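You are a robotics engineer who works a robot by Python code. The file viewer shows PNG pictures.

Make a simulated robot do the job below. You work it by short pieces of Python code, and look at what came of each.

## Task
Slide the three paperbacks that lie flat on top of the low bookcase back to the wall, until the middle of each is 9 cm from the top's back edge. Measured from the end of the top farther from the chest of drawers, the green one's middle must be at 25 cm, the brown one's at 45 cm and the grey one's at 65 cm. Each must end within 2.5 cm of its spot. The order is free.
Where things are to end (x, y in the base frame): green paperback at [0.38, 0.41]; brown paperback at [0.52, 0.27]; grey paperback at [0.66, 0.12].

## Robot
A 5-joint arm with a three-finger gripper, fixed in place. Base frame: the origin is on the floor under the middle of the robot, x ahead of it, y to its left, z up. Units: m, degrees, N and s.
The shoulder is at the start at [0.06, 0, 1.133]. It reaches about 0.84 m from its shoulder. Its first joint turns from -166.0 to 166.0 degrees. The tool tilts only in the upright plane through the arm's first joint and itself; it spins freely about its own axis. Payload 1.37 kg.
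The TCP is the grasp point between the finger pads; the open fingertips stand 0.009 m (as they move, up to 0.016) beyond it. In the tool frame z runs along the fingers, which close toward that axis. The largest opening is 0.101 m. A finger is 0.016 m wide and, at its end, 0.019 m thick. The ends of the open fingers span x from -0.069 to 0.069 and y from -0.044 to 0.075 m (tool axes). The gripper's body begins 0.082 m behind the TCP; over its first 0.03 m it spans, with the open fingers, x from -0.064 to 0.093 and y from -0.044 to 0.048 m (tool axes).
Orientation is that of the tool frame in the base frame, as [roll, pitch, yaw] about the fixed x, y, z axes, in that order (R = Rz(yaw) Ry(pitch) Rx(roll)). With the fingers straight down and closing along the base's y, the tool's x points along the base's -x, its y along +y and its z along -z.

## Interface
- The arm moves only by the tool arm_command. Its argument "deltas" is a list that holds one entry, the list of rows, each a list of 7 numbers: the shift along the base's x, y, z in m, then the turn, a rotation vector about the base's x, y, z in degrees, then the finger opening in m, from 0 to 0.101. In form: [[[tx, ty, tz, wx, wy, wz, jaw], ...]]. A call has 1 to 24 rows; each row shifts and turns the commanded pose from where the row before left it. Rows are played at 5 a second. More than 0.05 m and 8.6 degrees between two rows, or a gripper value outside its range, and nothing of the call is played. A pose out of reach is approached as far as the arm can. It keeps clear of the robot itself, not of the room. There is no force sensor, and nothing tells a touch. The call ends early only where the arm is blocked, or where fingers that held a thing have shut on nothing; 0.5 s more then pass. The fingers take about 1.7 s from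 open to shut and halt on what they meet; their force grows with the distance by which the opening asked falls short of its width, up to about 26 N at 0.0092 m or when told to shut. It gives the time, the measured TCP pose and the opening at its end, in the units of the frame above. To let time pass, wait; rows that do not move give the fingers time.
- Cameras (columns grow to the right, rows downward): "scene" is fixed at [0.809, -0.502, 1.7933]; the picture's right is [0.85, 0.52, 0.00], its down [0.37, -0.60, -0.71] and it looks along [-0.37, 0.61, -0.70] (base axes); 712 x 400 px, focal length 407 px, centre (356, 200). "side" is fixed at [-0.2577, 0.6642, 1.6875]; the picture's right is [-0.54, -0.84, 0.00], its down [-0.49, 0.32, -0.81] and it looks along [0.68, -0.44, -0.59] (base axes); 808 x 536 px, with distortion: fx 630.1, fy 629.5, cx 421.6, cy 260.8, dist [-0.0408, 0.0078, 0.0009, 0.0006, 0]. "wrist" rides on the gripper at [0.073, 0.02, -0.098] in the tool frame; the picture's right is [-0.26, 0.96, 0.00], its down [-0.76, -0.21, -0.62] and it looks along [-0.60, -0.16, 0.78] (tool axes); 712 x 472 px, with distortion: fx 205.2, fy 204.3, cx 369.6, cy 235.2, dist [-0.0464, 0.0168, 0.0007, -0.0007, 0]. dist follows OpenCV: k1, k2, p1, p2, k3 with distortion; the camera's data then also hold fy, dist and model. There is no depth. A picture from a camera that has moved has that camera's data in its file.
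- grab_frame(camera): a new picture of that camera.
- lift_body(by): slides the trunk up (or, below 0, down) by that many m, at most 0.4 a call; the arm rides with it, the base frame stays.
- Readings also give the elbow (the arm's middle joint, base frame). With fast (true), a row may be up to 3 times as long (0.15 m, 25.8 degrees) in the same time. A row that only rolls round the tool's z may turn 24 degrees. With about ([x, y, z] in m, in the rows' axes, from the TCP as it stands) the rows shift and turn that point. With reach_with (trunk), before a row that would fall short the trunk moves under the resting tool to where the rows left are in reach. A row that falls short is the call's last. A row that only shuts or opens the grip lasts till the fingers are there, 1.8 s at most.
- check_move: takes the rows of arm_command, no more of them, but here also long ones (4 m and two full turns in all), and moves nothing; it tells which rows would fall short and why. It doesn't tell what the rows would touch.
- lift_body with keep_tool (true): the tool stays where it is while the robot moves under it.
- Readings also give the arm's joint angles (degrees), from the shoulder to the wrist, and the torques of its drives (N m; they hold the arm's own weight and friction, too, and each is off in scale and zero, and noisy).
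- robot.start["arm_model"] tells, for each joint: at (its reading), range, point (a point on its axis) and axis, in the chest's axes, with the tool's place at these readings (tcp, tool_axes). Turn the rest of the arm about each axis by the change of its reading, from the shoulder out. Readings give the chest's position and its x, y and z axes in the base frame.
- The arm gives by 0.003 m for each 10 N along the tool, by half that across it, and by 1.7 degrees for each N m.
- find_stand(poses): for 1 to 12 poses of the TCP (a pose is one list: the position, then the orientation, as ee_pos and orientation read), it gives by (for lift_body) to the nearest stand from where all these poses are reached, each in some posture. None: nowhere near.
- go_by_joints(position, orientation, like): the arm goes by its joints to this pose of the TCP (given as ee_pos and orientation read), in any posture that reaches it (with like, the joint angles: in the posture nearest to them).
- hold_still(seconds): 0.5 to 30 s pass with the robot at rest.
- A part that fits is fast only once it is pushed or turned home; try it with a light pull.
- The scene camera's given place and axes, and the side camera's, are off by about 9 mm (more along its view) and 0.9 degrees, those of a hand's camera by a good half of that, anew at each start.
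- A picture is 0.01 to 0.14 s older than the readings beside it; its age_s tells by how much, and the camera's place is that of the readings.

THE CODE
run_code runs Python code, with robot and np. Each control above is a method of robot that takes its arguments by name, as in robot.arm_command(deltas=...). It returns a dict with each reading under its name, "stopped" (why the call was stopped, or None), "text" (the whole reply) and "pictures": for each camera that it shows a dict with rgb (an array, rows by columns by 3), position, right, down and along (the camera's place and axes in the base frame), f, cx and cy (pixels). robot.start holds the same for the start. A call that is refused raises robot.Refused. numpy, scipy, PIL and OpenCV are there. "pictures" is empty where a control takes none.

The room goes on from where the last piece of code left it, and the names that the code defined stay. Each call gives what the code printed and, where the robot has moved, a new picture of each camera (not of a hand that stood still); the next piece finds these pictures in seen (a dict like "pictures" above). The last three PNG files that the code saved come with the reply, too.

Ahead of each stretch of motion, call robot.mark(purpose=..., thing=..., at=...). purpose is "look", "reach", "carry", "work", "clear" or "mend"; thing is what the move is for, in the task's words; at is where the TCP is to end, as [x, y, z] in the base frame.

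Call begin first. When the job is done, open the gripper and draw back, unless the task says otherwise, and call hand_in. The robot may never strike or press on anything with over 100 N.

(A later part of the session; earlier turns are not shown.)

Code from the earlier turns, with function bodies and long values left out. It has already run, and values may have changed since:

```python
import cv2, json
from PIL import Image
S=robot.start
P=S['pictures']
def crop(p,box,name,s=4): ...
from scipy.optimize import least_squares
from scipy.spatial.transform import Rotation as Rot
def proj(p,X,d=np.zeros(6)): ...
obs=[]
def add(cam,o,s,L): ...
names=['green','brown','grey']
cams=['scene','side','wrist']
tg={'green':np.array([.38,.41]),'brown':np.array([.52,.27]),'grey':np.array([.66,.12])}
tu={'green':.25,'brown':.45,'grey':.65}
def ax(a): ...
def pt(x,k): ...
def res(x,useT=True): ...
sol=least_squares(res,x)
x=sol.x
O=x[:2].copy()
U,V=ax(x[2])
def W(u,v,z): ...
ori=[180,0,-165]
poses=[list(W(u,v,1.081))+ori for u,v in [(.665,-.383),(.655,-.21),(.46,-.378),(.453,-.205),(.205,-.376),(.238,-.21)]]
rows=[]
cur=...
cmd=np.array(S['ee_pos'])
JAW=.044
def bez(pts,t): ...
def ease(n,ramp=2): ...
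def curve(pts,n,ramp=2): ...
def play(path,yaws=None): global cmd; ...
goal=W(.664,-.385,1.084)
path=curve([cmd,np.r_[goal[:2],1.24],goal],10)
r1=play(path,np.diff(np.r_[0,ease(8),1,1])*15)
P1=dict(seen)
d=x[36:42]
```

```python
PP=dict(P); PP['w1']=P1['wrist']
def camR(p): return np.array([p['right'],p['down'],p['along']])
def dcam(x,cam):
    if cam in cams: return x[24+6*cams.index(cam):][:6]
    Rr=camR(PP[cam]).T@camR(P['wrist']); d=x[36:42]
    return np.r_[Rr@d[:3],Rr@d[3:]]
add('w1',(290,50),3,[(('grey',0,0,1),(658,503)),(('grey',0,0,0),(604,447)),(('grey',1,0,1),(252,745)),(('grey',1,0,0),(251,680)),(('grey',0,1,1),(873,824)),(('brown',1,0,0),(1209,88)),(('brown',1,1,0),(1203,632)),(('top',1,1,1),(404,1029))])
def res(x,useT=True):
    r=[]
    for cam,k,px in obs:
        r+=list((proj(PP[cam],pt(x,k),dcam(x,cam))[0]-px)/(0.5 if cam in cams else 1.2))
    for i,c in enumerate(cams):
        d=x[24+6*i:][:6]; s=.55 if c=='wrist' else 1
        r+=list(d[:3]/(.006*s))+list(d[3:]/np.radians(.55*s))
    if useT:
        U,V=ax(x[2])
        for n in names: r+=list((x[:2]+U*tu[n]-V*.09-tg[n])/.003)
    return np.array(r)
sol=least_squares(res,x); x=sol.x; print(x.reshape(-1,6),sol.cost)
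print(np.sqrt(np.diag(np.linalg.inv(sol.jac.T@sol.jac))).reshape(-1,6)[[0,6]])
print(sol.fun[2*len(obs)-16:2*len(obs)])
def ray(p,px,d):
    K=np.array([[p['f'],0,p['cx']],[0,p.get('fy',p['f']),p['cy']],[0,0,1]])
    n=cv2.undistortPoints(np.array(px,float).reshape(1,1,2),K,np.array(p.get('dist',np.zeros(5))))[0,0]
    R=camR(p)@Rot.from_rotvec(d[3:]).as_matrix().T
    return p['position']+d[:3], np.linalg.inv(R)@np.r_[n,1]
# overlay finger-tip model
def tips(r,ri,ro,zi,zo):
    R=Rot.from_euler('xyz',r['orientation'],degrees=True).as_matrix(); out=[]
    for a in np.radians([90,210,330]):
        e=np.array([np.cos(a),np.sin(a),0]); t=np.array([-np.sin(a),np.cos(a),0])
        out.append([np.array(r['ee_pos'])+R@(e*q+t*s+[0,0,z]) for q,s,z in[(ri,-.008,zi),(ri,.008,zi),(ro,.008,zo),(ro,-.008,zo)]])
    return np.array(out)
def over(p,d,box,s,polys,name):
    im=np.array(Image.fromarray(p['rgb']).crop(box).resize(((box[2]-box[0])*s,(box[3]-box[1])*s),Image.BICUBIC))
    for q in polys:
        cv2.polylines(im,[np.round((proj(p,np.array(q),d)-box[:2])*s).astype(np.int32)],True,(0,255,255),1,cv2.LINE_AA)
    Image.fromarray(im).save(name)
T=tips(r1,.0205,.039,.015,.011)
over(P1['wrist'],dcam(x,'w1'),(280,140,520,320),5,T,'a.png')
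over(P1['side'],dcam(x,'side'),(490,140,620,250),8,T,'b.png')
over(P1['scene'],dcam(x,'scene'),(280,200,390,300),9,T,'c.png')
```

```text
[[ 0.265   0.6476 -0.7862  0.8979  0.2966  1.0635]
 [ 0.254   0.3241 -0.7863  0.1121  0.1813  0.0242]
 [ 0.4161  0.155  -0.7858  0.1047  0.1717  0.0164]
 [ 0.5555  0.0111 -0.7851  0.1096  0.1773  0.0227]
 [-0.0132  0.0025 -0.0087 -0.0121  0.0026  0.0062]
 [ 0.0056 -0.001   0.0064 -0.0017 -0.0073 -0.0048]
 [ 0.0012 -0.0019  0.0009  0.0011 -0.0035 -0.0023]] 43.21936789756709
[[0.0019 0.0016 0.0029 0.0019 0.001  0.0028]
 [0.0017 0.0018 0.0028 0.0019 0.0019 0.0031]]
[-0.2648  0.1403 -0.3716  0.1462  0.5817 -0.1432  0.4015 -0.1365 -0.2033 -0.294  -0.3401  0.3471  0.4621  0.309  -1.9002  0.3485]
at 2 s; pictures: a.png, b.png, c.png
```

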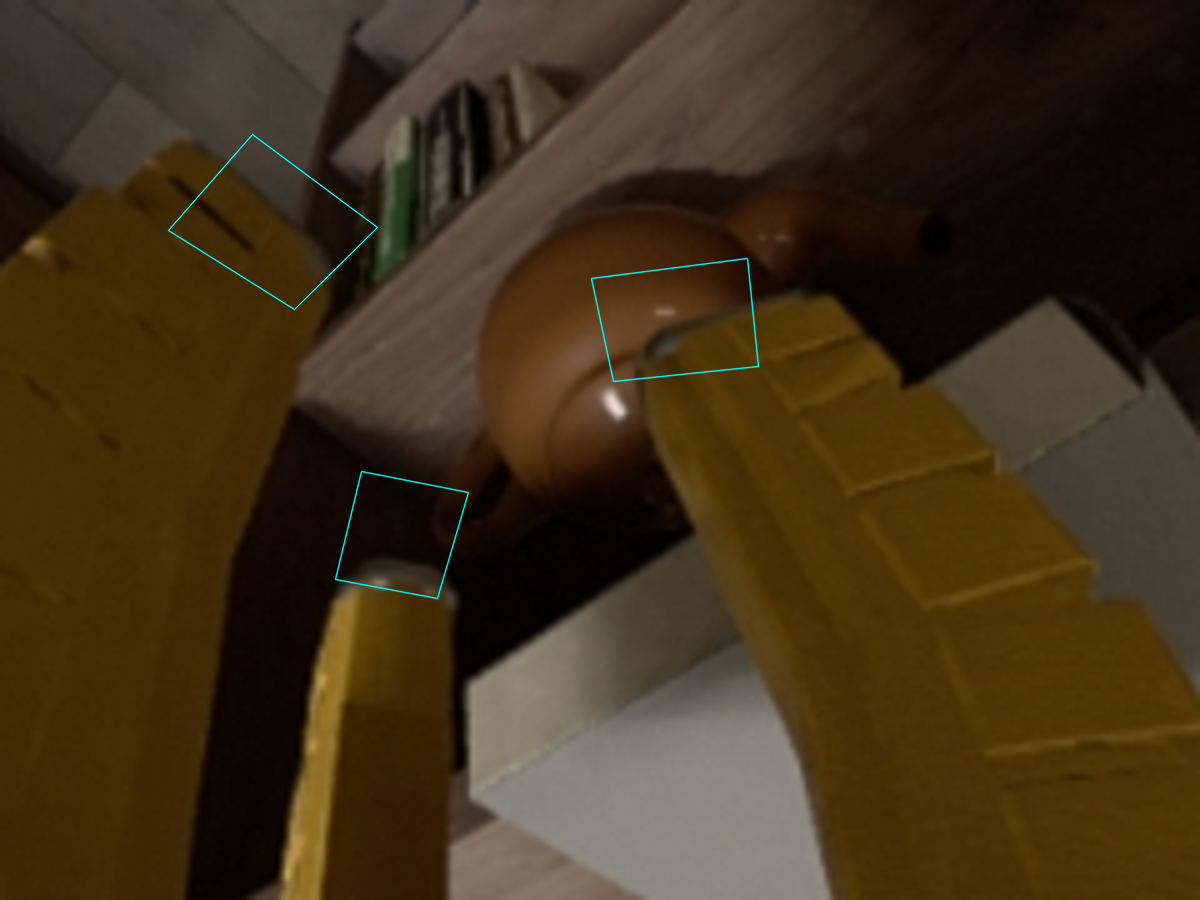

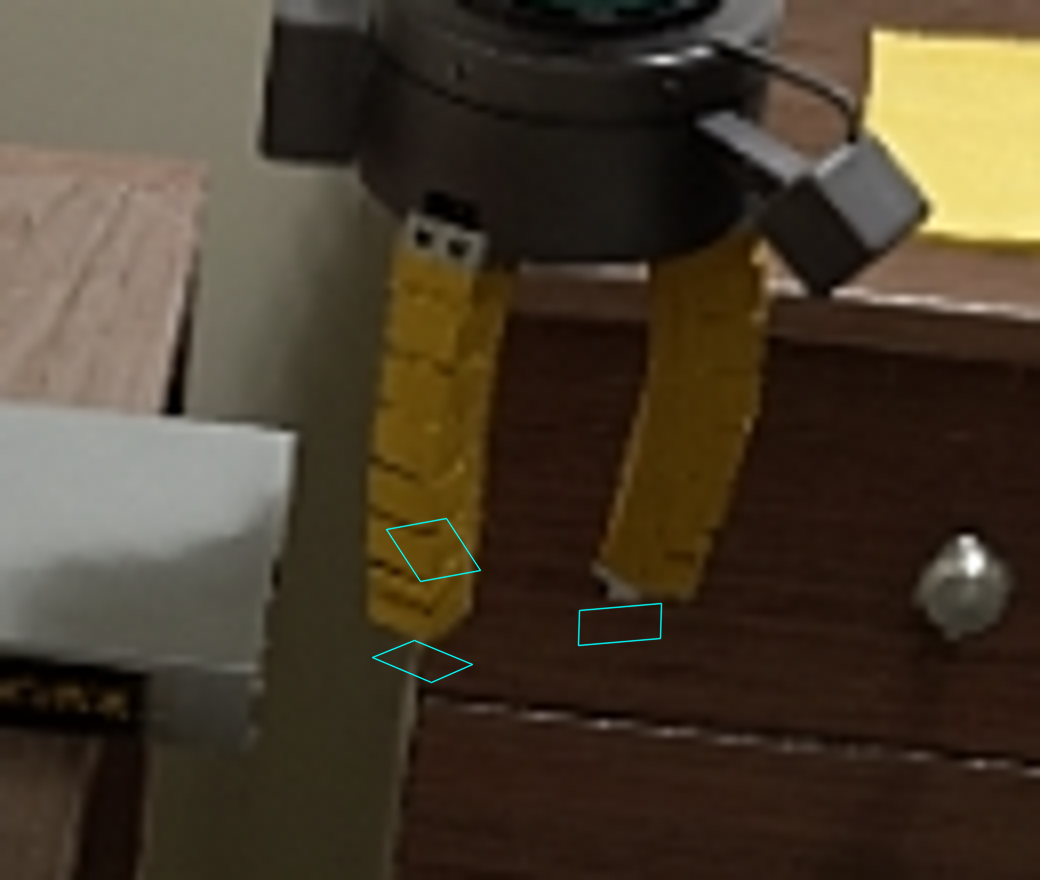

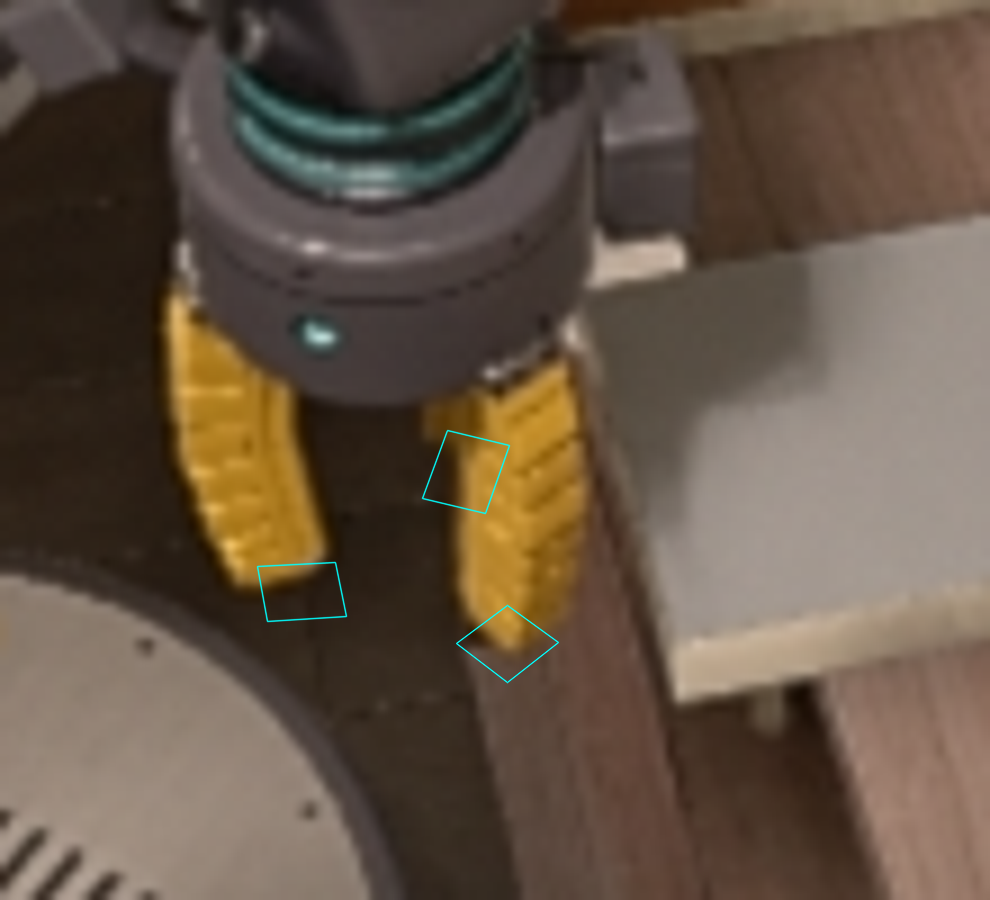

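```python
fo=[]
def addf(cam,o,s,L):
    for k,(X,Y) in L: fo.append((cam,k,np.array([X/s+o[0],Y/s+o[1]])))
# (finger, corner) corner: 0 inner-,1 inner+,2 outer+,3 outer-
addf('side',(490,140),8,[((0,3),(425,643)),((0,2),(367,617)),((0,0),(472,605)),((2,2),(697,597)),((2,1),(597,570))])
addf('scene',(280,200),9,[((1,2),(515,652)),((1,1),(463,613)),((1,3),(565,610)),((2,3),(245,588)),((2,0),(326,562))])
addf('w1',(280,140),5,[((0,3),(832,297)),((0,0),(655,345)),((2,2),(185,141)),((2,1),(320,262)),((1,1),(345,580)),((1,0),(455,592))])
def tips(r,ri,ro,zi,zo,hw=.008):
    R=Rot.from_euler('xyz',r['orientation'],degrees=True).as_matrix(); out=[]
    for a in np.radians([90,210,330]):
        e=np.array([np.cos(a),np.sin(a),0]); t=np.array([-np.sin(a),np.cos(a),0])
        out.append([np.array(r['ee_pos'])+R@(e*q+t*s+[0,0,z]) for q,s,z in[(ri,-hw,zi),(ri,hw,zi),(ro,hw,zo),(ro,-hw,zo)]])
    return np.array(out)
def res2(y):
    x=y[:42]; T=tips(r1,*y[42:]); r=list(res(x))
    for cam,k,px in fo: r+=list((proj(PP[cam],T[k],dcam(x,cam))[0]-px)/(0.8 if cam in cams else 2))
    r+=[(y[45]-.014)/.002,(y[46]-.0075)/.001]
    return np.array(r)
s2=least_squares(res2,np.r_[x,.026,.044,.01,.014,.008]); y=s2.x
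print(y[:42].reshape(-1,6),y[42:],s2.cost); print(s2.fun[-34:])
C=np.linalg.inv(s2.jac.T@s2.jac); print('tip over top',r1['ee_pos'][2]-y[45]-y[5],np.sqrt(C[45,45]+C[5,5]+2*C[5,45]))
T=tips(r1,*y[42:])
over(P1['wrist'],dcam(y,'w1'),(280,140,520,320),5,T,'a.png')
over(P1['side'],dcam(y,'side'),(490,140,620,250),8,T,'b.png')
over(P1['scene'],dcam(y,'scene'),(280,200,390,300),9,T,'c.png')
```

```text
[[ 0.2656  0.6481 -0.7856  0.899   0.2974  1.0531]
 [ 0.2546  0.3238 -0.7861  0.1123  0.1817  0.0242]
 [ 0.4169  0.1547 -0.7852  0.1046  0.1719  0.0164]
 [ 0.5564  0.0109 -0.7851  0.1097  0.1775  0.0227]
 [-0.0126  0.0016 -0.0161 -0.0132  0.001   0.0064]
 [ 0.0049 -0.0018 -0.0018 -0.0002 -0.0069 -0.0039]
 [ 0.0022 -0.0023 -0.0094  0.0011 -0.0033 -0.0017]] [0.025  0.044  0.0067 0.0085 0.0075] 63.8526877084081
[-0.1681  0.0753  0.2696  0.5811 -0.2939 -0.1465 -0.9924 -0.5124  1.7563  1.335   0.5725  0.8488  0.2134 -1.3173  0.3631  1.5272 -0.7185 -0.109
 -0.8275  0.7208 -0.9584 -0.1184 -0.2486 -0.1606  0.3924 -0.1582  1.3689  0.7445  0.4374 -0.1785  0.3579  0.6265 -2.7649 -0.0357]
tip over top 0.021134696594208968 0.0008841515239468806
at 2 s; pictures: a.png, b.png, c.png
```

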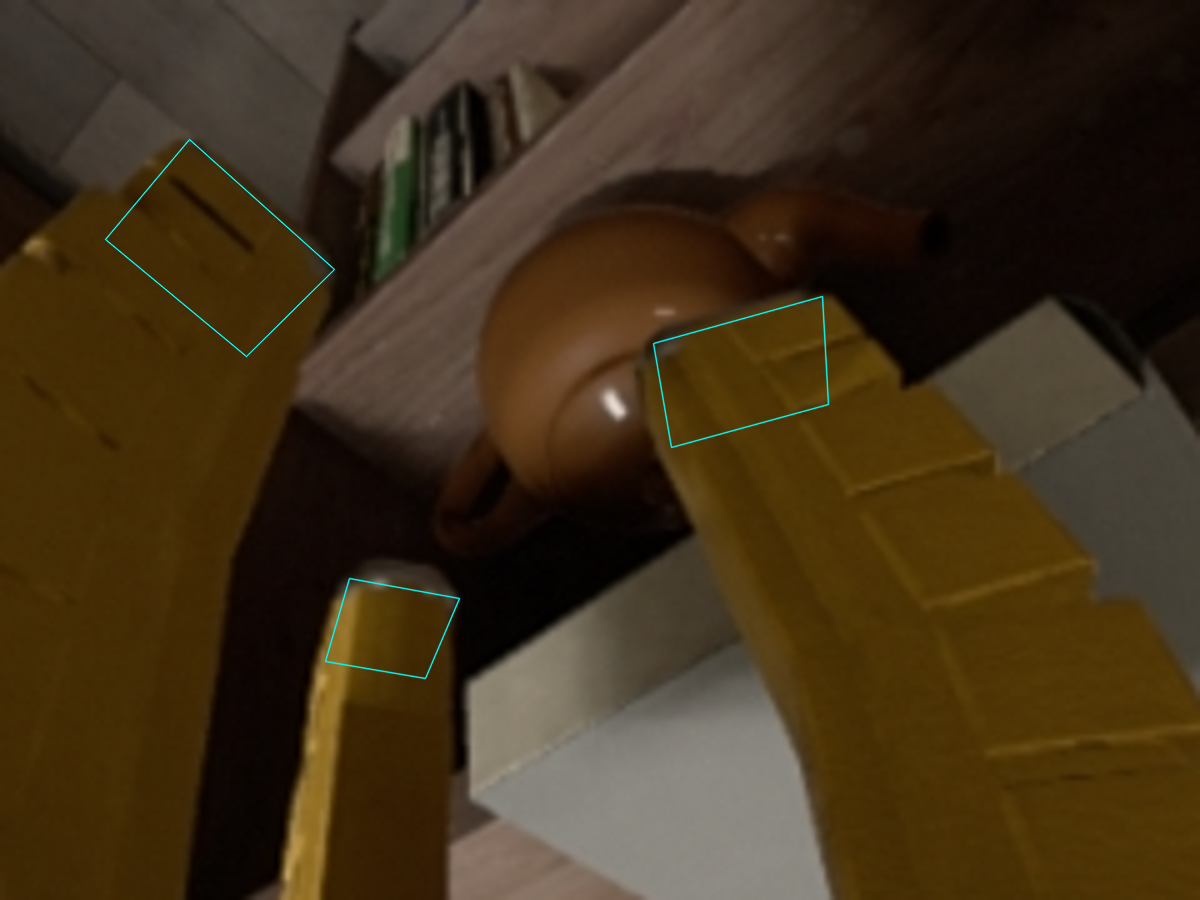

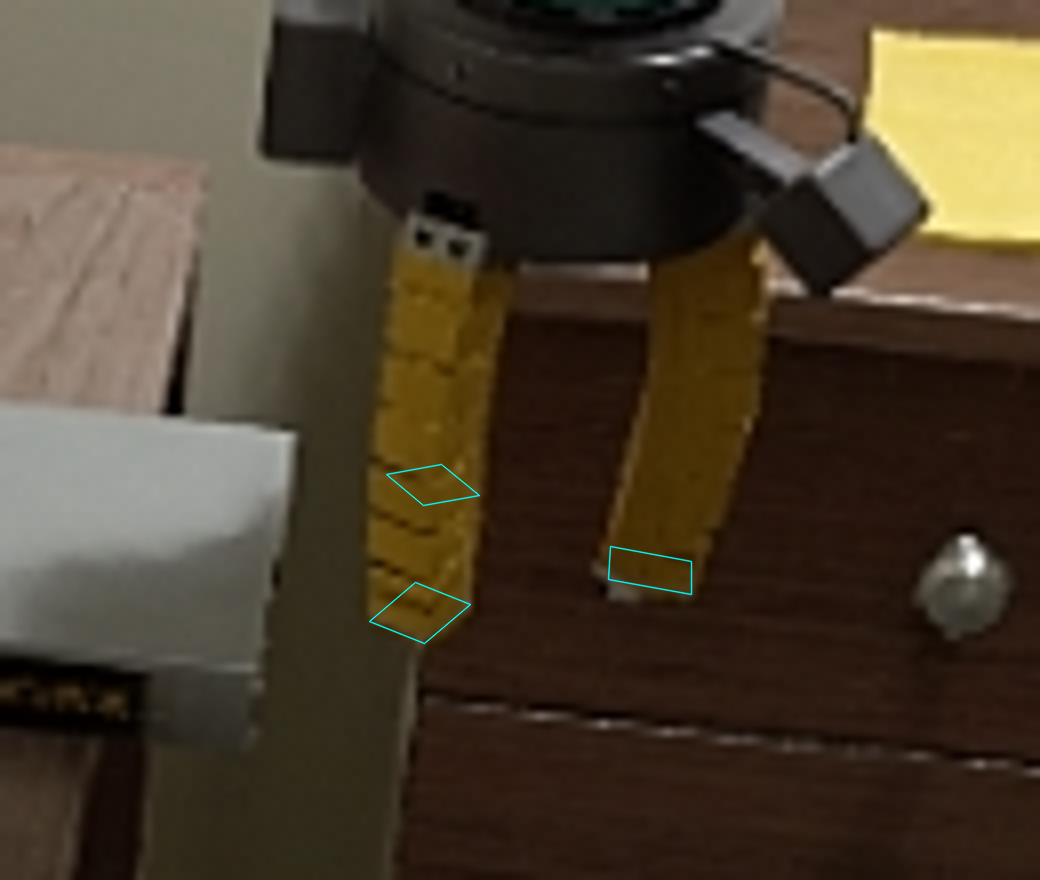

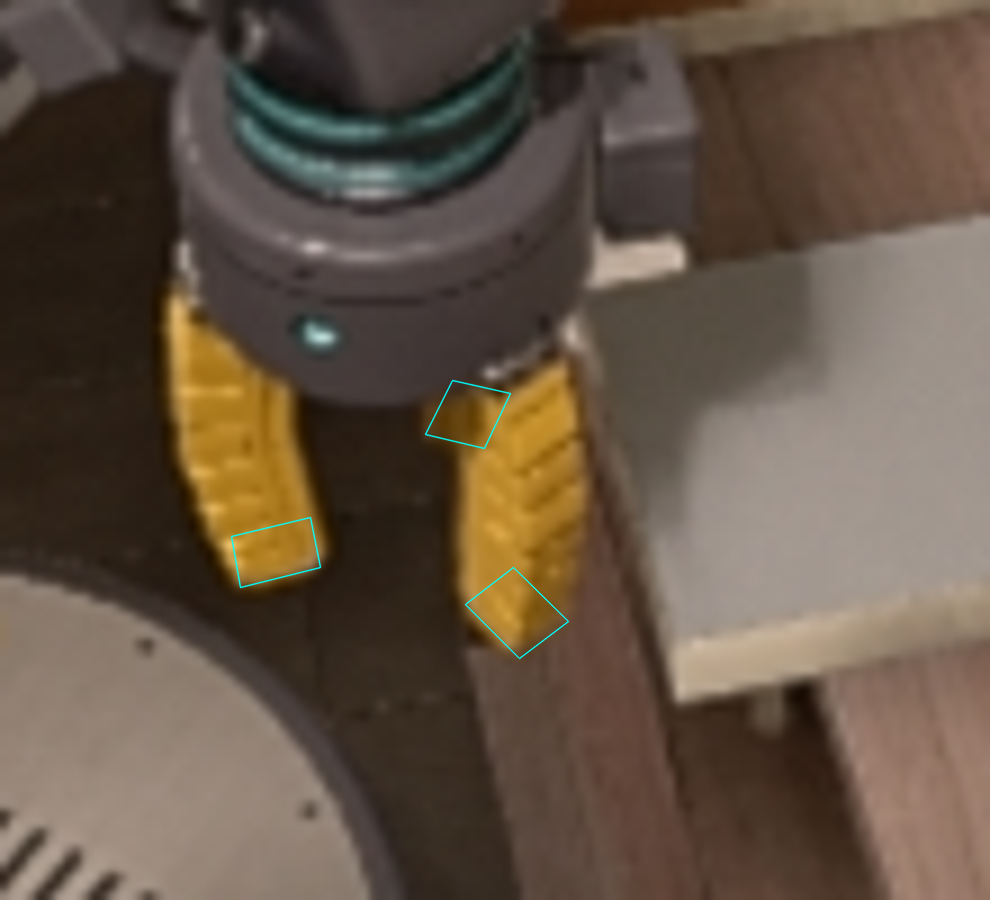

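```python
def res3(y):
    x=y[:42]; e=y[47:50]
    PP['w1']=dict(P1['wrist'],position=P1['wrist']['position']+e)
    T=tips(r1,*y[42:47])+e; r=list(res(x))
    for cam,k,px in fo: r+=list((proj(PP[cam],T[k],dcam(x,cam))[0]-px)/(0.8 if cam in cams else 2))
    r+=[(y[45]-.010)/.004,(y[46]-.0075)/.001]+list(e/.001)
    return np.array(r)
s3=least_squares(res3,np.r_[y[:47],0,0,0]); y3=s3.x
print(y3[:42].reshape(-1,6),y3[42:],s3.cost)
print('yellow end over top',r1['ee_pos'][2]+y3[49]-y3[45]-y3[5])
# open fingers at the start, for comparison
T0=tips(S,.057,.074,.006,-.002,.0075)
over(P['wrist'],dcam(y3,'wrist'),(190,90,570,330),3,T0,'a.png')
over(P['side'],dcam(y3,'side'),(490,0,640,140),6,T0,'b.png')
over(P['scene'],dcam(y3,'scene'),(255,20,365,145),7,T0,'c.png')
```

```text
[[ 0.2655  0.6485 -0.7851  0.9008  0.2975  1.0584]
 [ 0.2548  0.3239 -0.7854  0.1125  0.1818  0.0243]
 [ 0.4176  0.1545 -0.7844  0.1053  0.1722  0.0164]
 [ 0.5575  0.0105 -0.7844  0.1099  0.1778  0.0228]
 [-0.0104  0.0004 -0.0107 -0.0126  0.0018  0.0071]
 [ 0.0044 -0.0009  0.0033 -0.0014 -0.0073 -0.0036]
 [ 0.0021 -0.0022 -0.0033 -0.0002 -0.0043 -0.0016]] [ 0.025   0.0441  0.0005  0.0018  0.0076  0.0009 -0.0007 -0.0008] 53.76316880956174
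yellow end over top 0.021768944380436084
at 2 s; pictures: a.png, b.png, c.png
```

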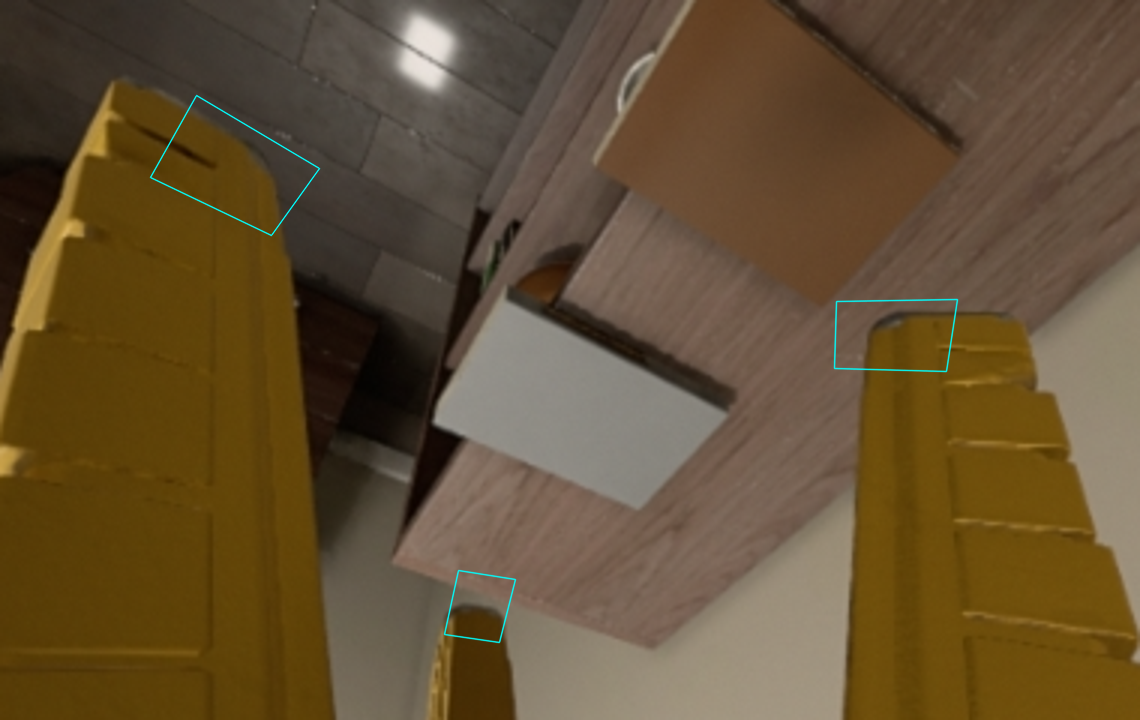

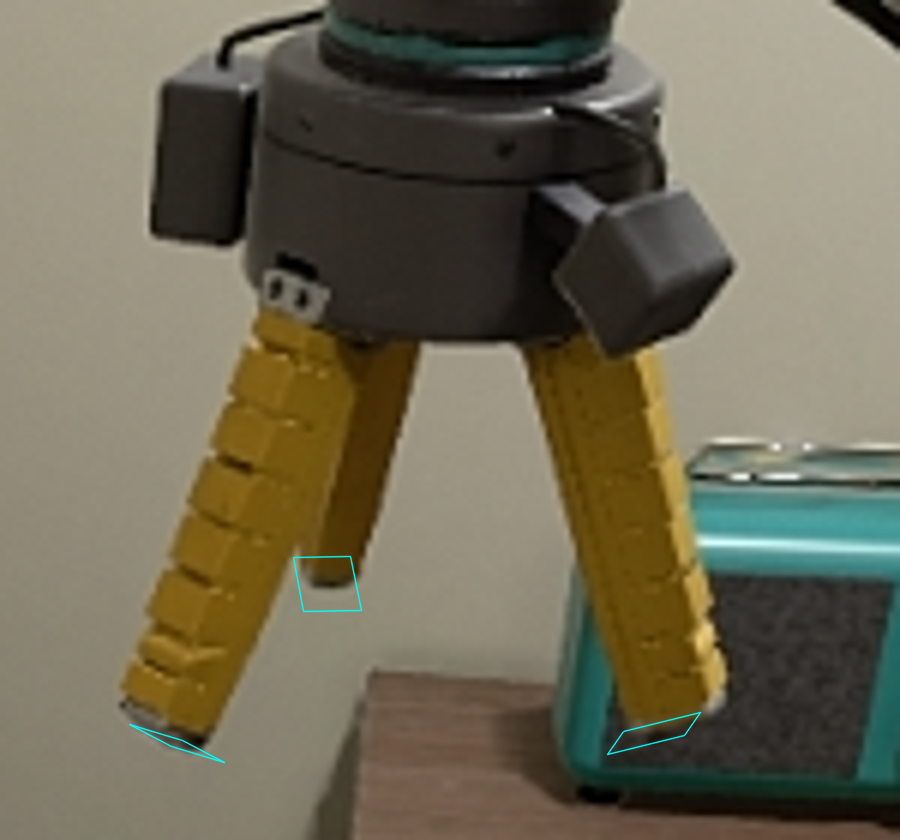

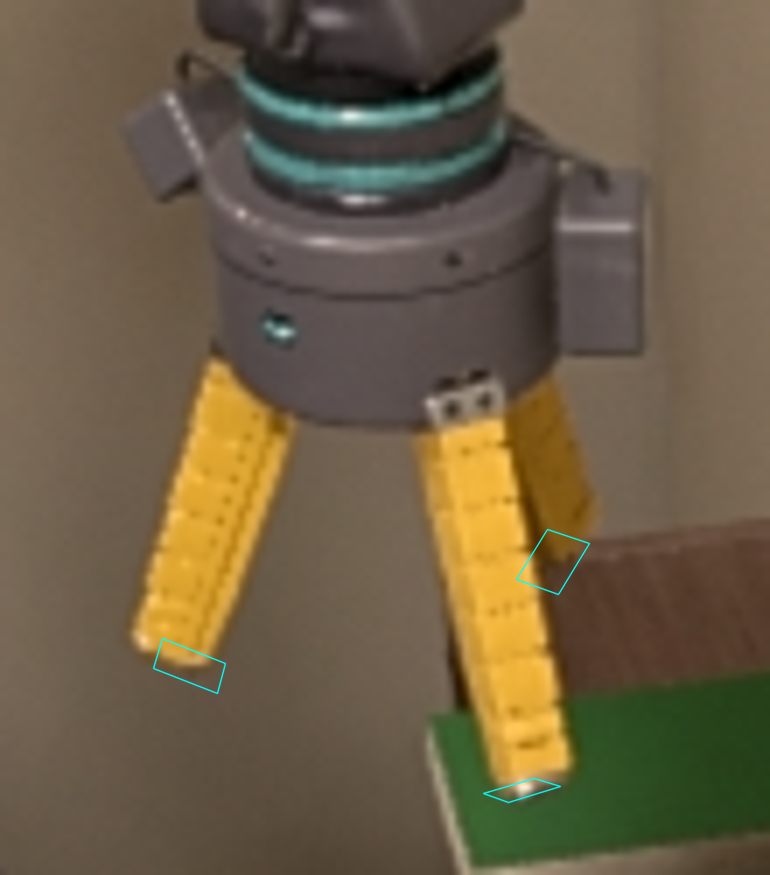

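```python
def circ(r,rad,z):
    R=Rot.from_euler('xyz',r['orientation'],degrees=True).as_matrix()
    return [np.array(r['ee_pos'])+R@[rad*np.cos(a),rad*np.sin(a),z] for a in np.linspace(0,2*np.pi,60)]
def bright(p,g=.6): return dict(p,rgb=(255*(p['rgb']/255.)**g).astype(np.uint8))
over(bright(P1['side']),dcam(y3,'side'),(500,110,630,230),8,[circ(r1,.043,-.082)],'a.png')
over(bright(P['side']),dcam(y3,'side'),(490,0,640,140),7,[circ(S,.043,-.082)],'b.png')
over(bright(P['scene']),dcam(y3,'scene'),(255,20,365,145),8,[circ(S,.043,-.082)],'c.png')
```

```text
at 2 s; pictures: a.png, b.png, c.png
```

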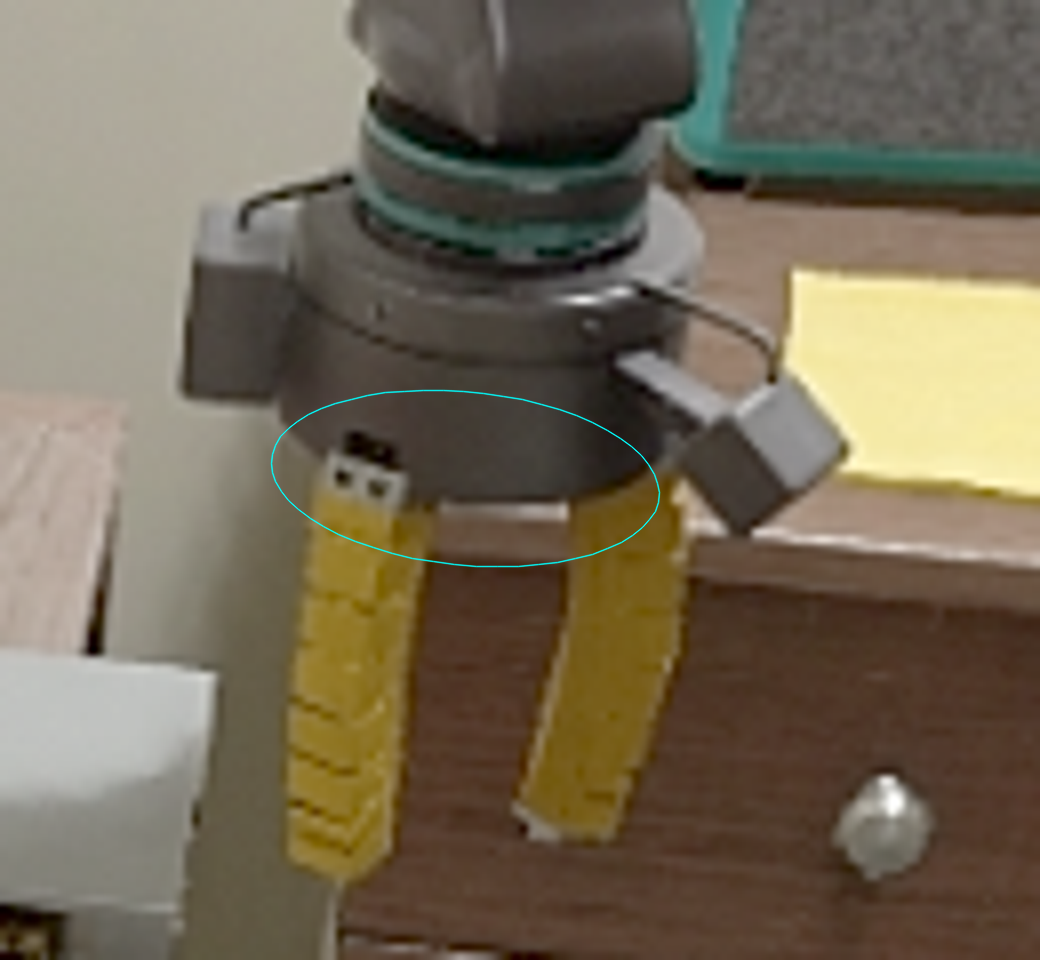

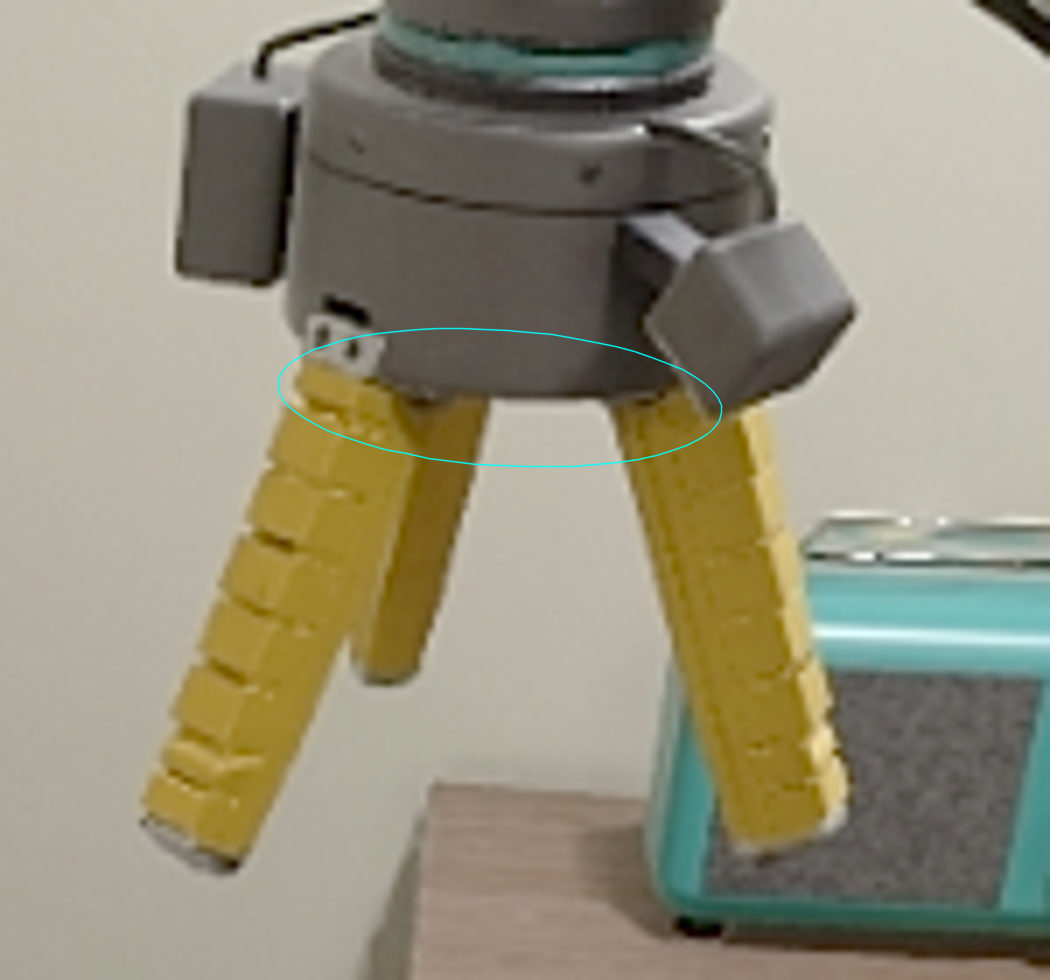

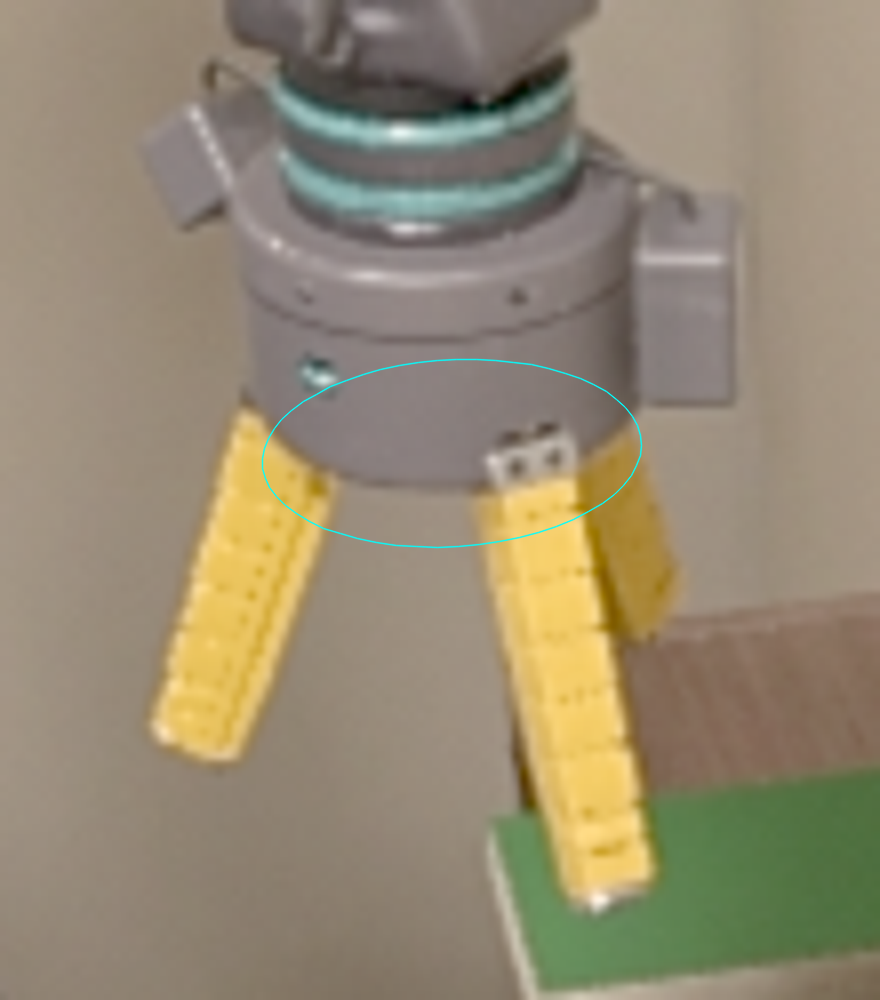

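```python
def axes_of(r):
    q=np.radians(-r['joint angles'][0]); a=np.array([-np.sin(q),np.cos(q),0])
    R=Rot.from_euler('xyz',r['orientation'],degrees=True).as_matrix()
    pts=[np.array([.0607,0,1.1325]),np.array(r['elbow']),np.array(r['ee_pos'])-R[:,2]*.235]
    return [[p-a*.08,p+a*.08] for p in pts]
over(P1['side'],dcam(y3,'side'),(520,10,760,380),4,axes_of(r1),'a.png')
over(P['side'],dcam(y3,'side'),(620,10,808,390),4,axes_of(S),'b.png')
over(P1['scene'],dcam(y3,'scene'),(170,20,365,220),6,axes_of(r1),'c.png')
```

```text
at 2 s; pictures: a.png, b.png, c.png
```

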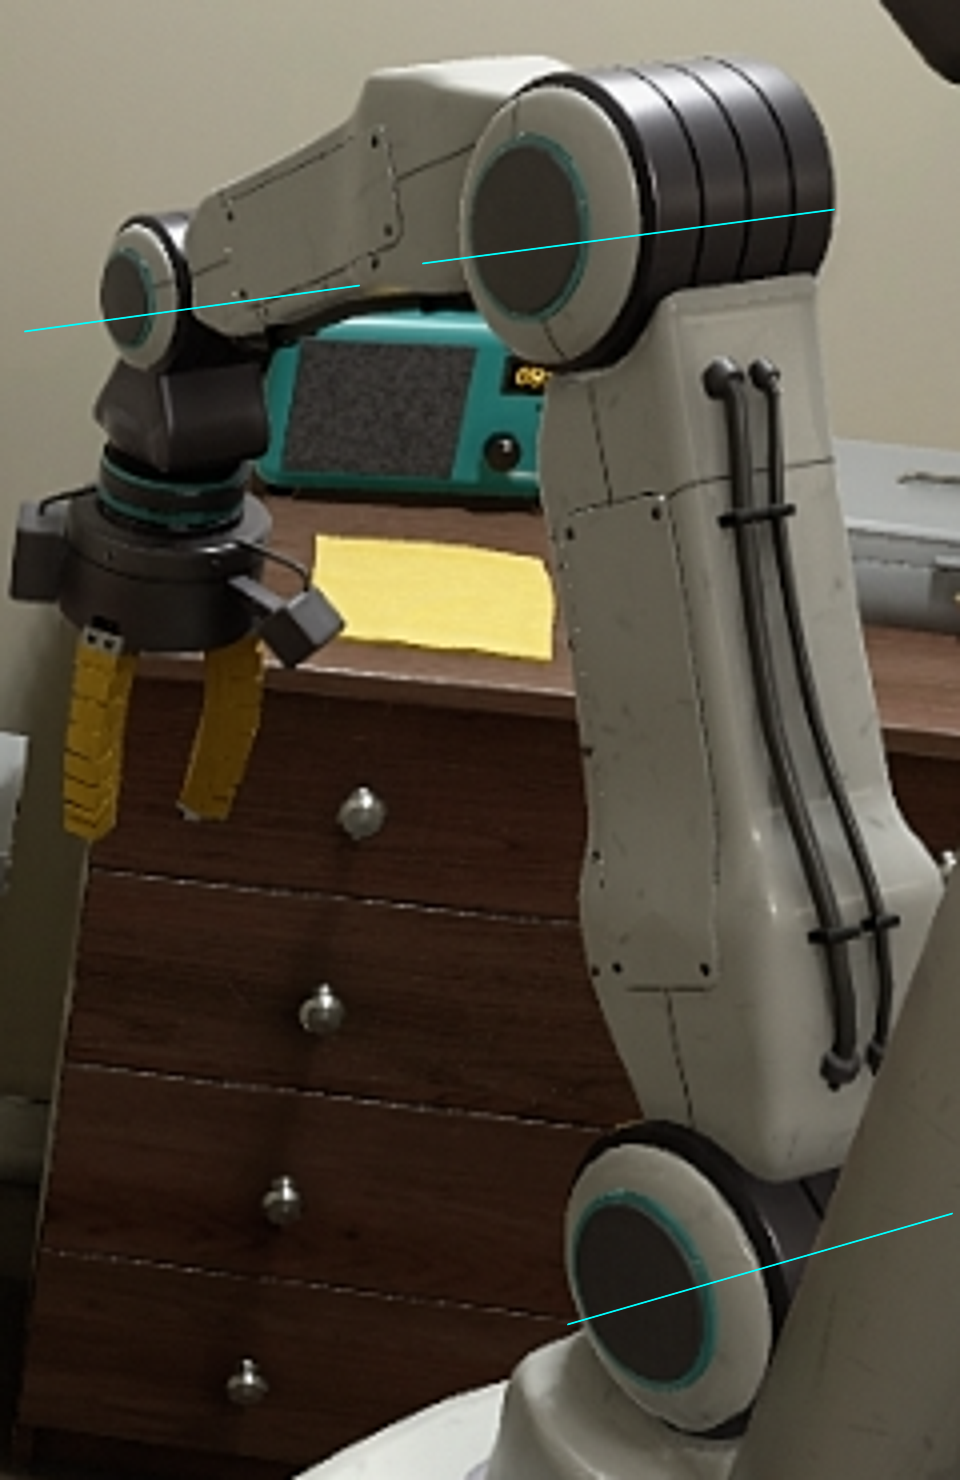

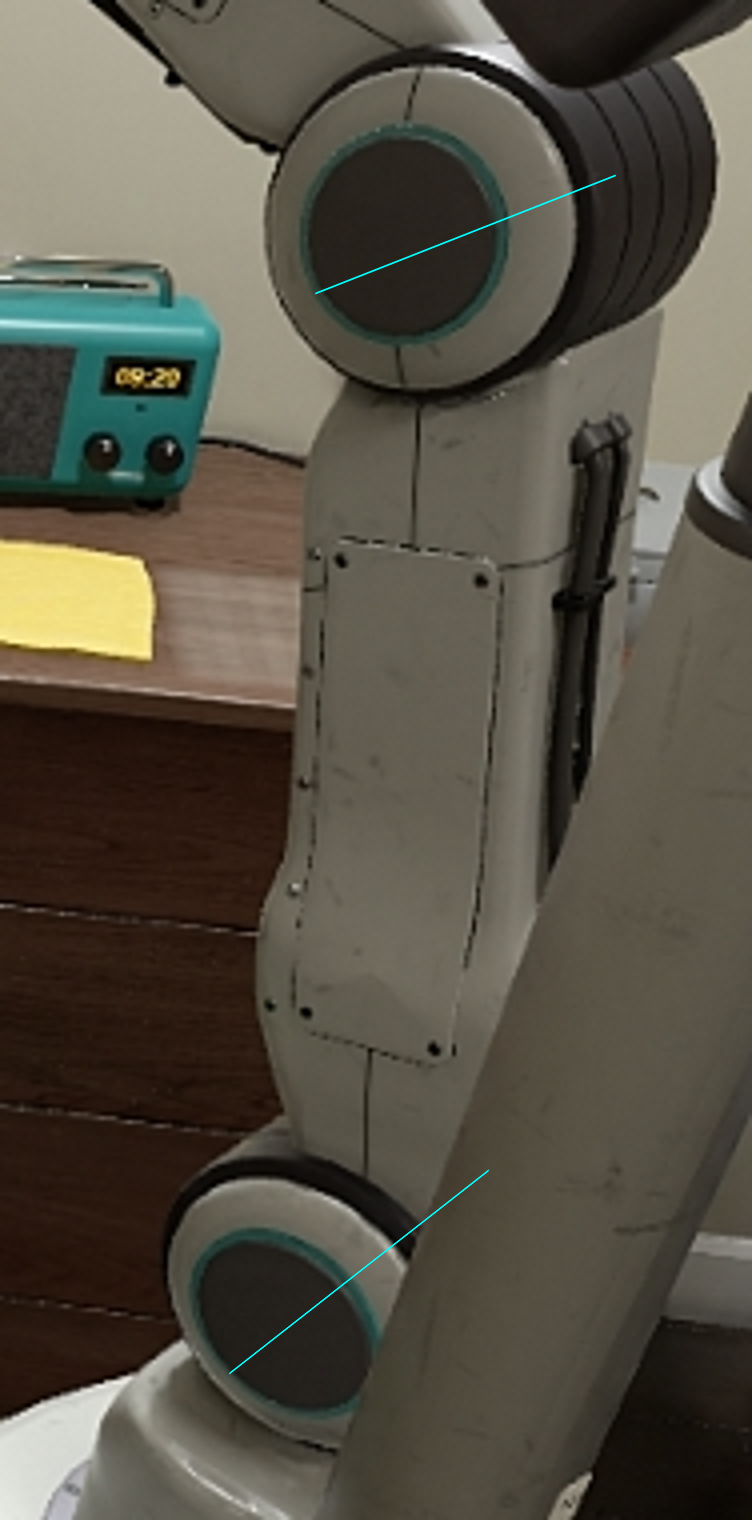

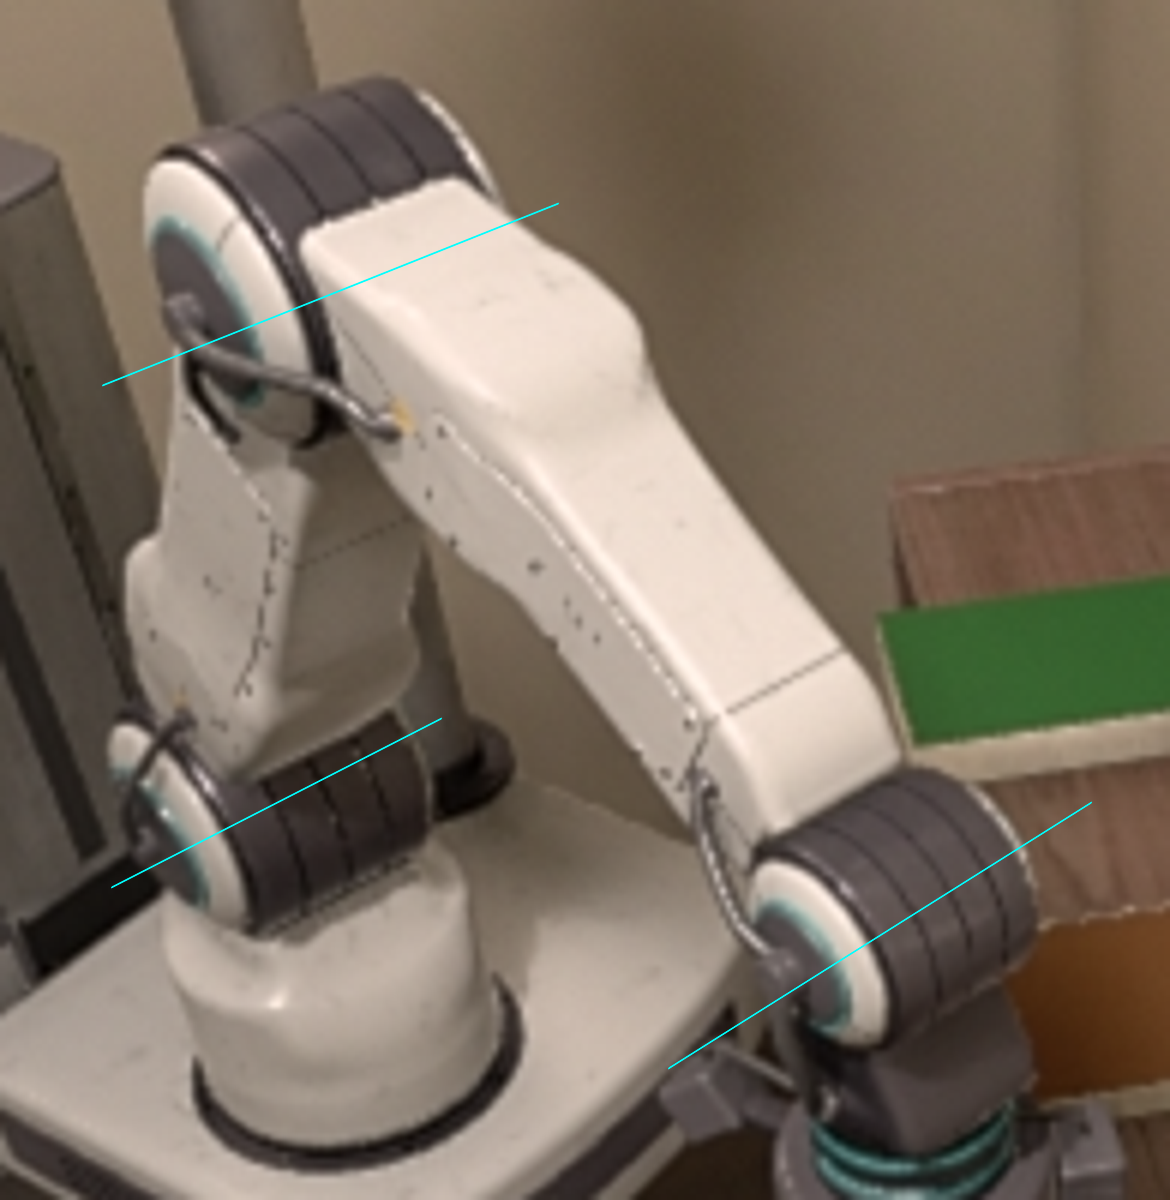

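```python
jo=[('side',r1,0,1,np.array([641/4+520,1290/4+10])),('side',r1,1,1,np.array([527/4+520,228/4+10])),('side',r1,2,1,np.array([125/4+520,296/4+10])),
('side',S,0,1,np.array([286/4+620,1324/4+10])),('side',S,1,1,np.array([402/4+620,235/4+10])),
('scene',r1,0,-1,np.array([160/6+170,838/6+20])),('scene',r1,1,-1,np.array([205/6+170,313/6+20])),('scene',r1,2,-1,np.array([802/6+170,970/6+20]))]
add('scene',(170,20),6,[(('top',0,0,1),(890,481))])
def res4(y):
    r=list(res3(y[:50]))
    for cam,rr,j,sg,px in jo:
        a,b=axes_of(rr)[j]; X=(a+b)/2+(b-a)/.16*sg*y[50+j]
        r+=list((proj(PP[cam],X,dcam(y,cam))[0]-px)/0.9)
    return np.array(r)
s4=least_squares(res4,np.r_[y3,.04,.04,.03]); y4=s4.x
print(y4[:42].reshape(-1,6),y4[42:],s4.cost,s4.fun[-16:])
print('yellow end over top',r1['ee_pos'][2]+y4[49]-y4[45]-y4[5], 'sd top',np.sqrt(np.linalg.inv(s4.jac.T@s4.jac)[5,5]))
x=y4[:42].copy(); O=x[:2].copy(); U,V=ax(x[2]); ZT=x[5]
def uv(p): return np.array([(np.array(p[:2])-O)@U,(np.array(p[:2])-O)@V])
for i,n in enumerate(names): print(n,uv(x[6+6*i:]),np.degrees(x[8+6*i]-x[2]),'target given',uv(tg[n]))
print('tcp',uv(cmd),uv(r1['ee_pos']))
```

```text
[[ 0.2661  0.6477 -0.7856  0.8993  0.297   1.0518]
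 [ 0.2551  0.3239 -0.7855  0.112   0.1815  0.0244]
 [ 0.4176  0.1546 -0.7847  0.1052  0.172   0.0164]
 [ 0.5573  0.0106 -0.7845  0.1097  0.1775  0.0228]
 [-0.0117  0.0003 -0.0188 -0.0114  0.0012  0.0066]
 [ 0.0061 -0.0012 -0.0046 -0.0016 -0.0072 -0.0043]
 [ 0.0023 -0.0021 -0.0097 -0.0001 -0.0036 -0.0017]] [ 0.025   0.0441  0.0069  0.008   0.0076  0.0009 -0.0004 -0.001   0.0535  0.0436  0.0337] 63.200583876658435 [ 0.2018  0.0561  0.0864 -0.2325  0.4399  1.269  -0.5572 -0.4936 -0.3375  0.3473  0.4747  1.1654  0.5642  0.6393 -0.6851 -0.6028]
yellow end over top 0.021915146463619806 sd top 0.0010174013642774411
green [ 0.2212 -0.2367] 0.006874152528472936 target given [ 0.2486 -0.0875]
brown [ 0.4558 -0.2415] 0.04977967133423172 target given [ 0.4466 -0.0875]
grey [ 0.6565 -0.2445] 0.06412097564161374 target given [ 0.6517 -0.0945]
tcp [ 0.6625 -0.3844] [ 0.6631 -0.3853]
at 2 s; pictures: none, as the robot has not moved
```

```python
a=W(.6605,-.368,1.073); b=W(.654,-.209,1.073)
robot.mark(purpose='work',thing='grey paperback',at=list(map(float,b)))
pre=[W(.6615,-.379,1.077),a]
w=np.array([.008,.010]+[.0125]*10+[.009,.005]); s=np.cumsum(w)/w.sum()
r2=play(np.array(pre+[a+(b-a)*t for t in s]))
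```

```text
t: 6.3
ee_pos: [0.5814, 0.0375, 1.0729]
orientation: [-180.0, -0.2, -164.9]
finger_gap: 0.0425
joint angles: [-3.9, 44.3, 0.0, 62.4, 0.0, 73.5, -11.2]
joint torques: [0.08, -18.29, -0.04, -6.25, 0.07, -0.34, 0.09]
elbow: [0.3175, 0.0176, 1.3511]
joints allow a turn about the tool's z of: [180.0, -160.0]
trunk travel left (down, up): [-0.532, 0.058]
chest position: [0.0013, 0.0003, 1.1318]
chest axes: [[1.0, 0.0, -0.0002], [0.0, 1.0, -0.0007], [0.0002, 0.0007, 1.0]]
cmd [0.5807 0.0374 1.073 ]
at 6 s; pictures: scene, wrist, side
```

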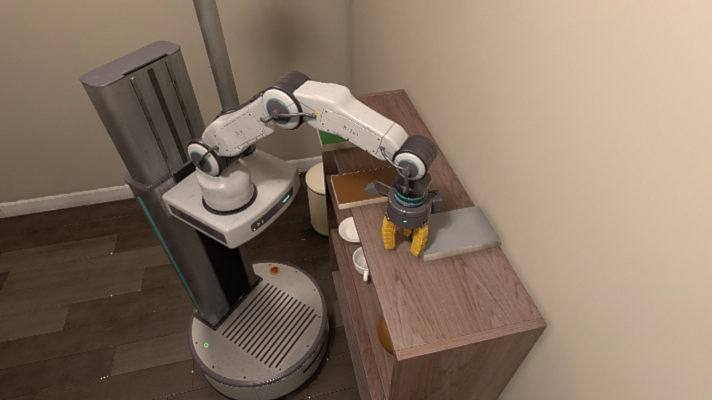

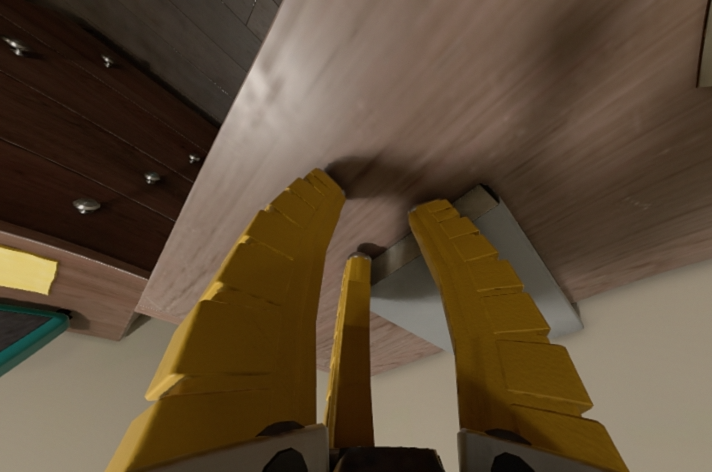

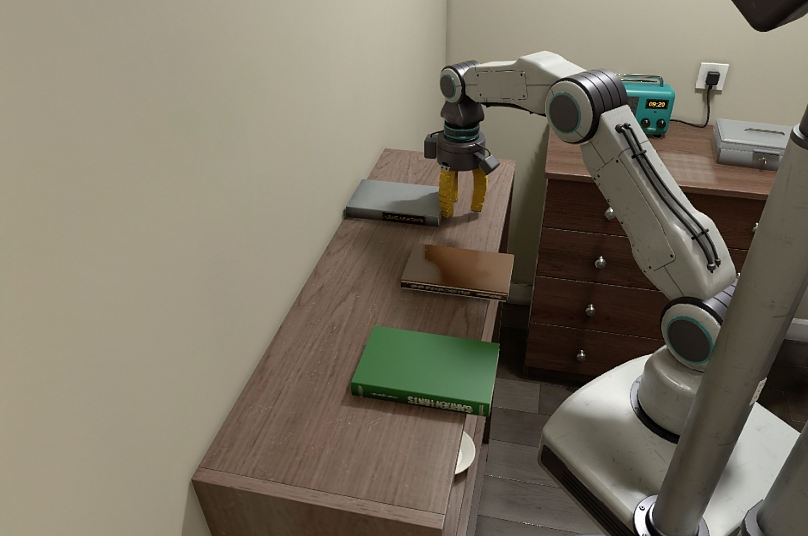

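```python
def box(n,u,v):
    b=x[6+6*names.index(n):][:6]
    return [[W(u+su*b[3]/2,v+sv*b[4]/2,ZT+b[5]) for su,sv in[(-1,-1),(-1,1),(1,1),(1,-1)]]]
over(seen['side'],dcam(x,'side'),(330,150,510,250),6,box('grey',.65,-.09),'a.png')
over(seen['scene'],dcam(x,'scene'),(370,180,520,280),7,box('grey',.65,-.09),'b.png')
```

```text
at 6 s; pictures: a.png, b.png
```

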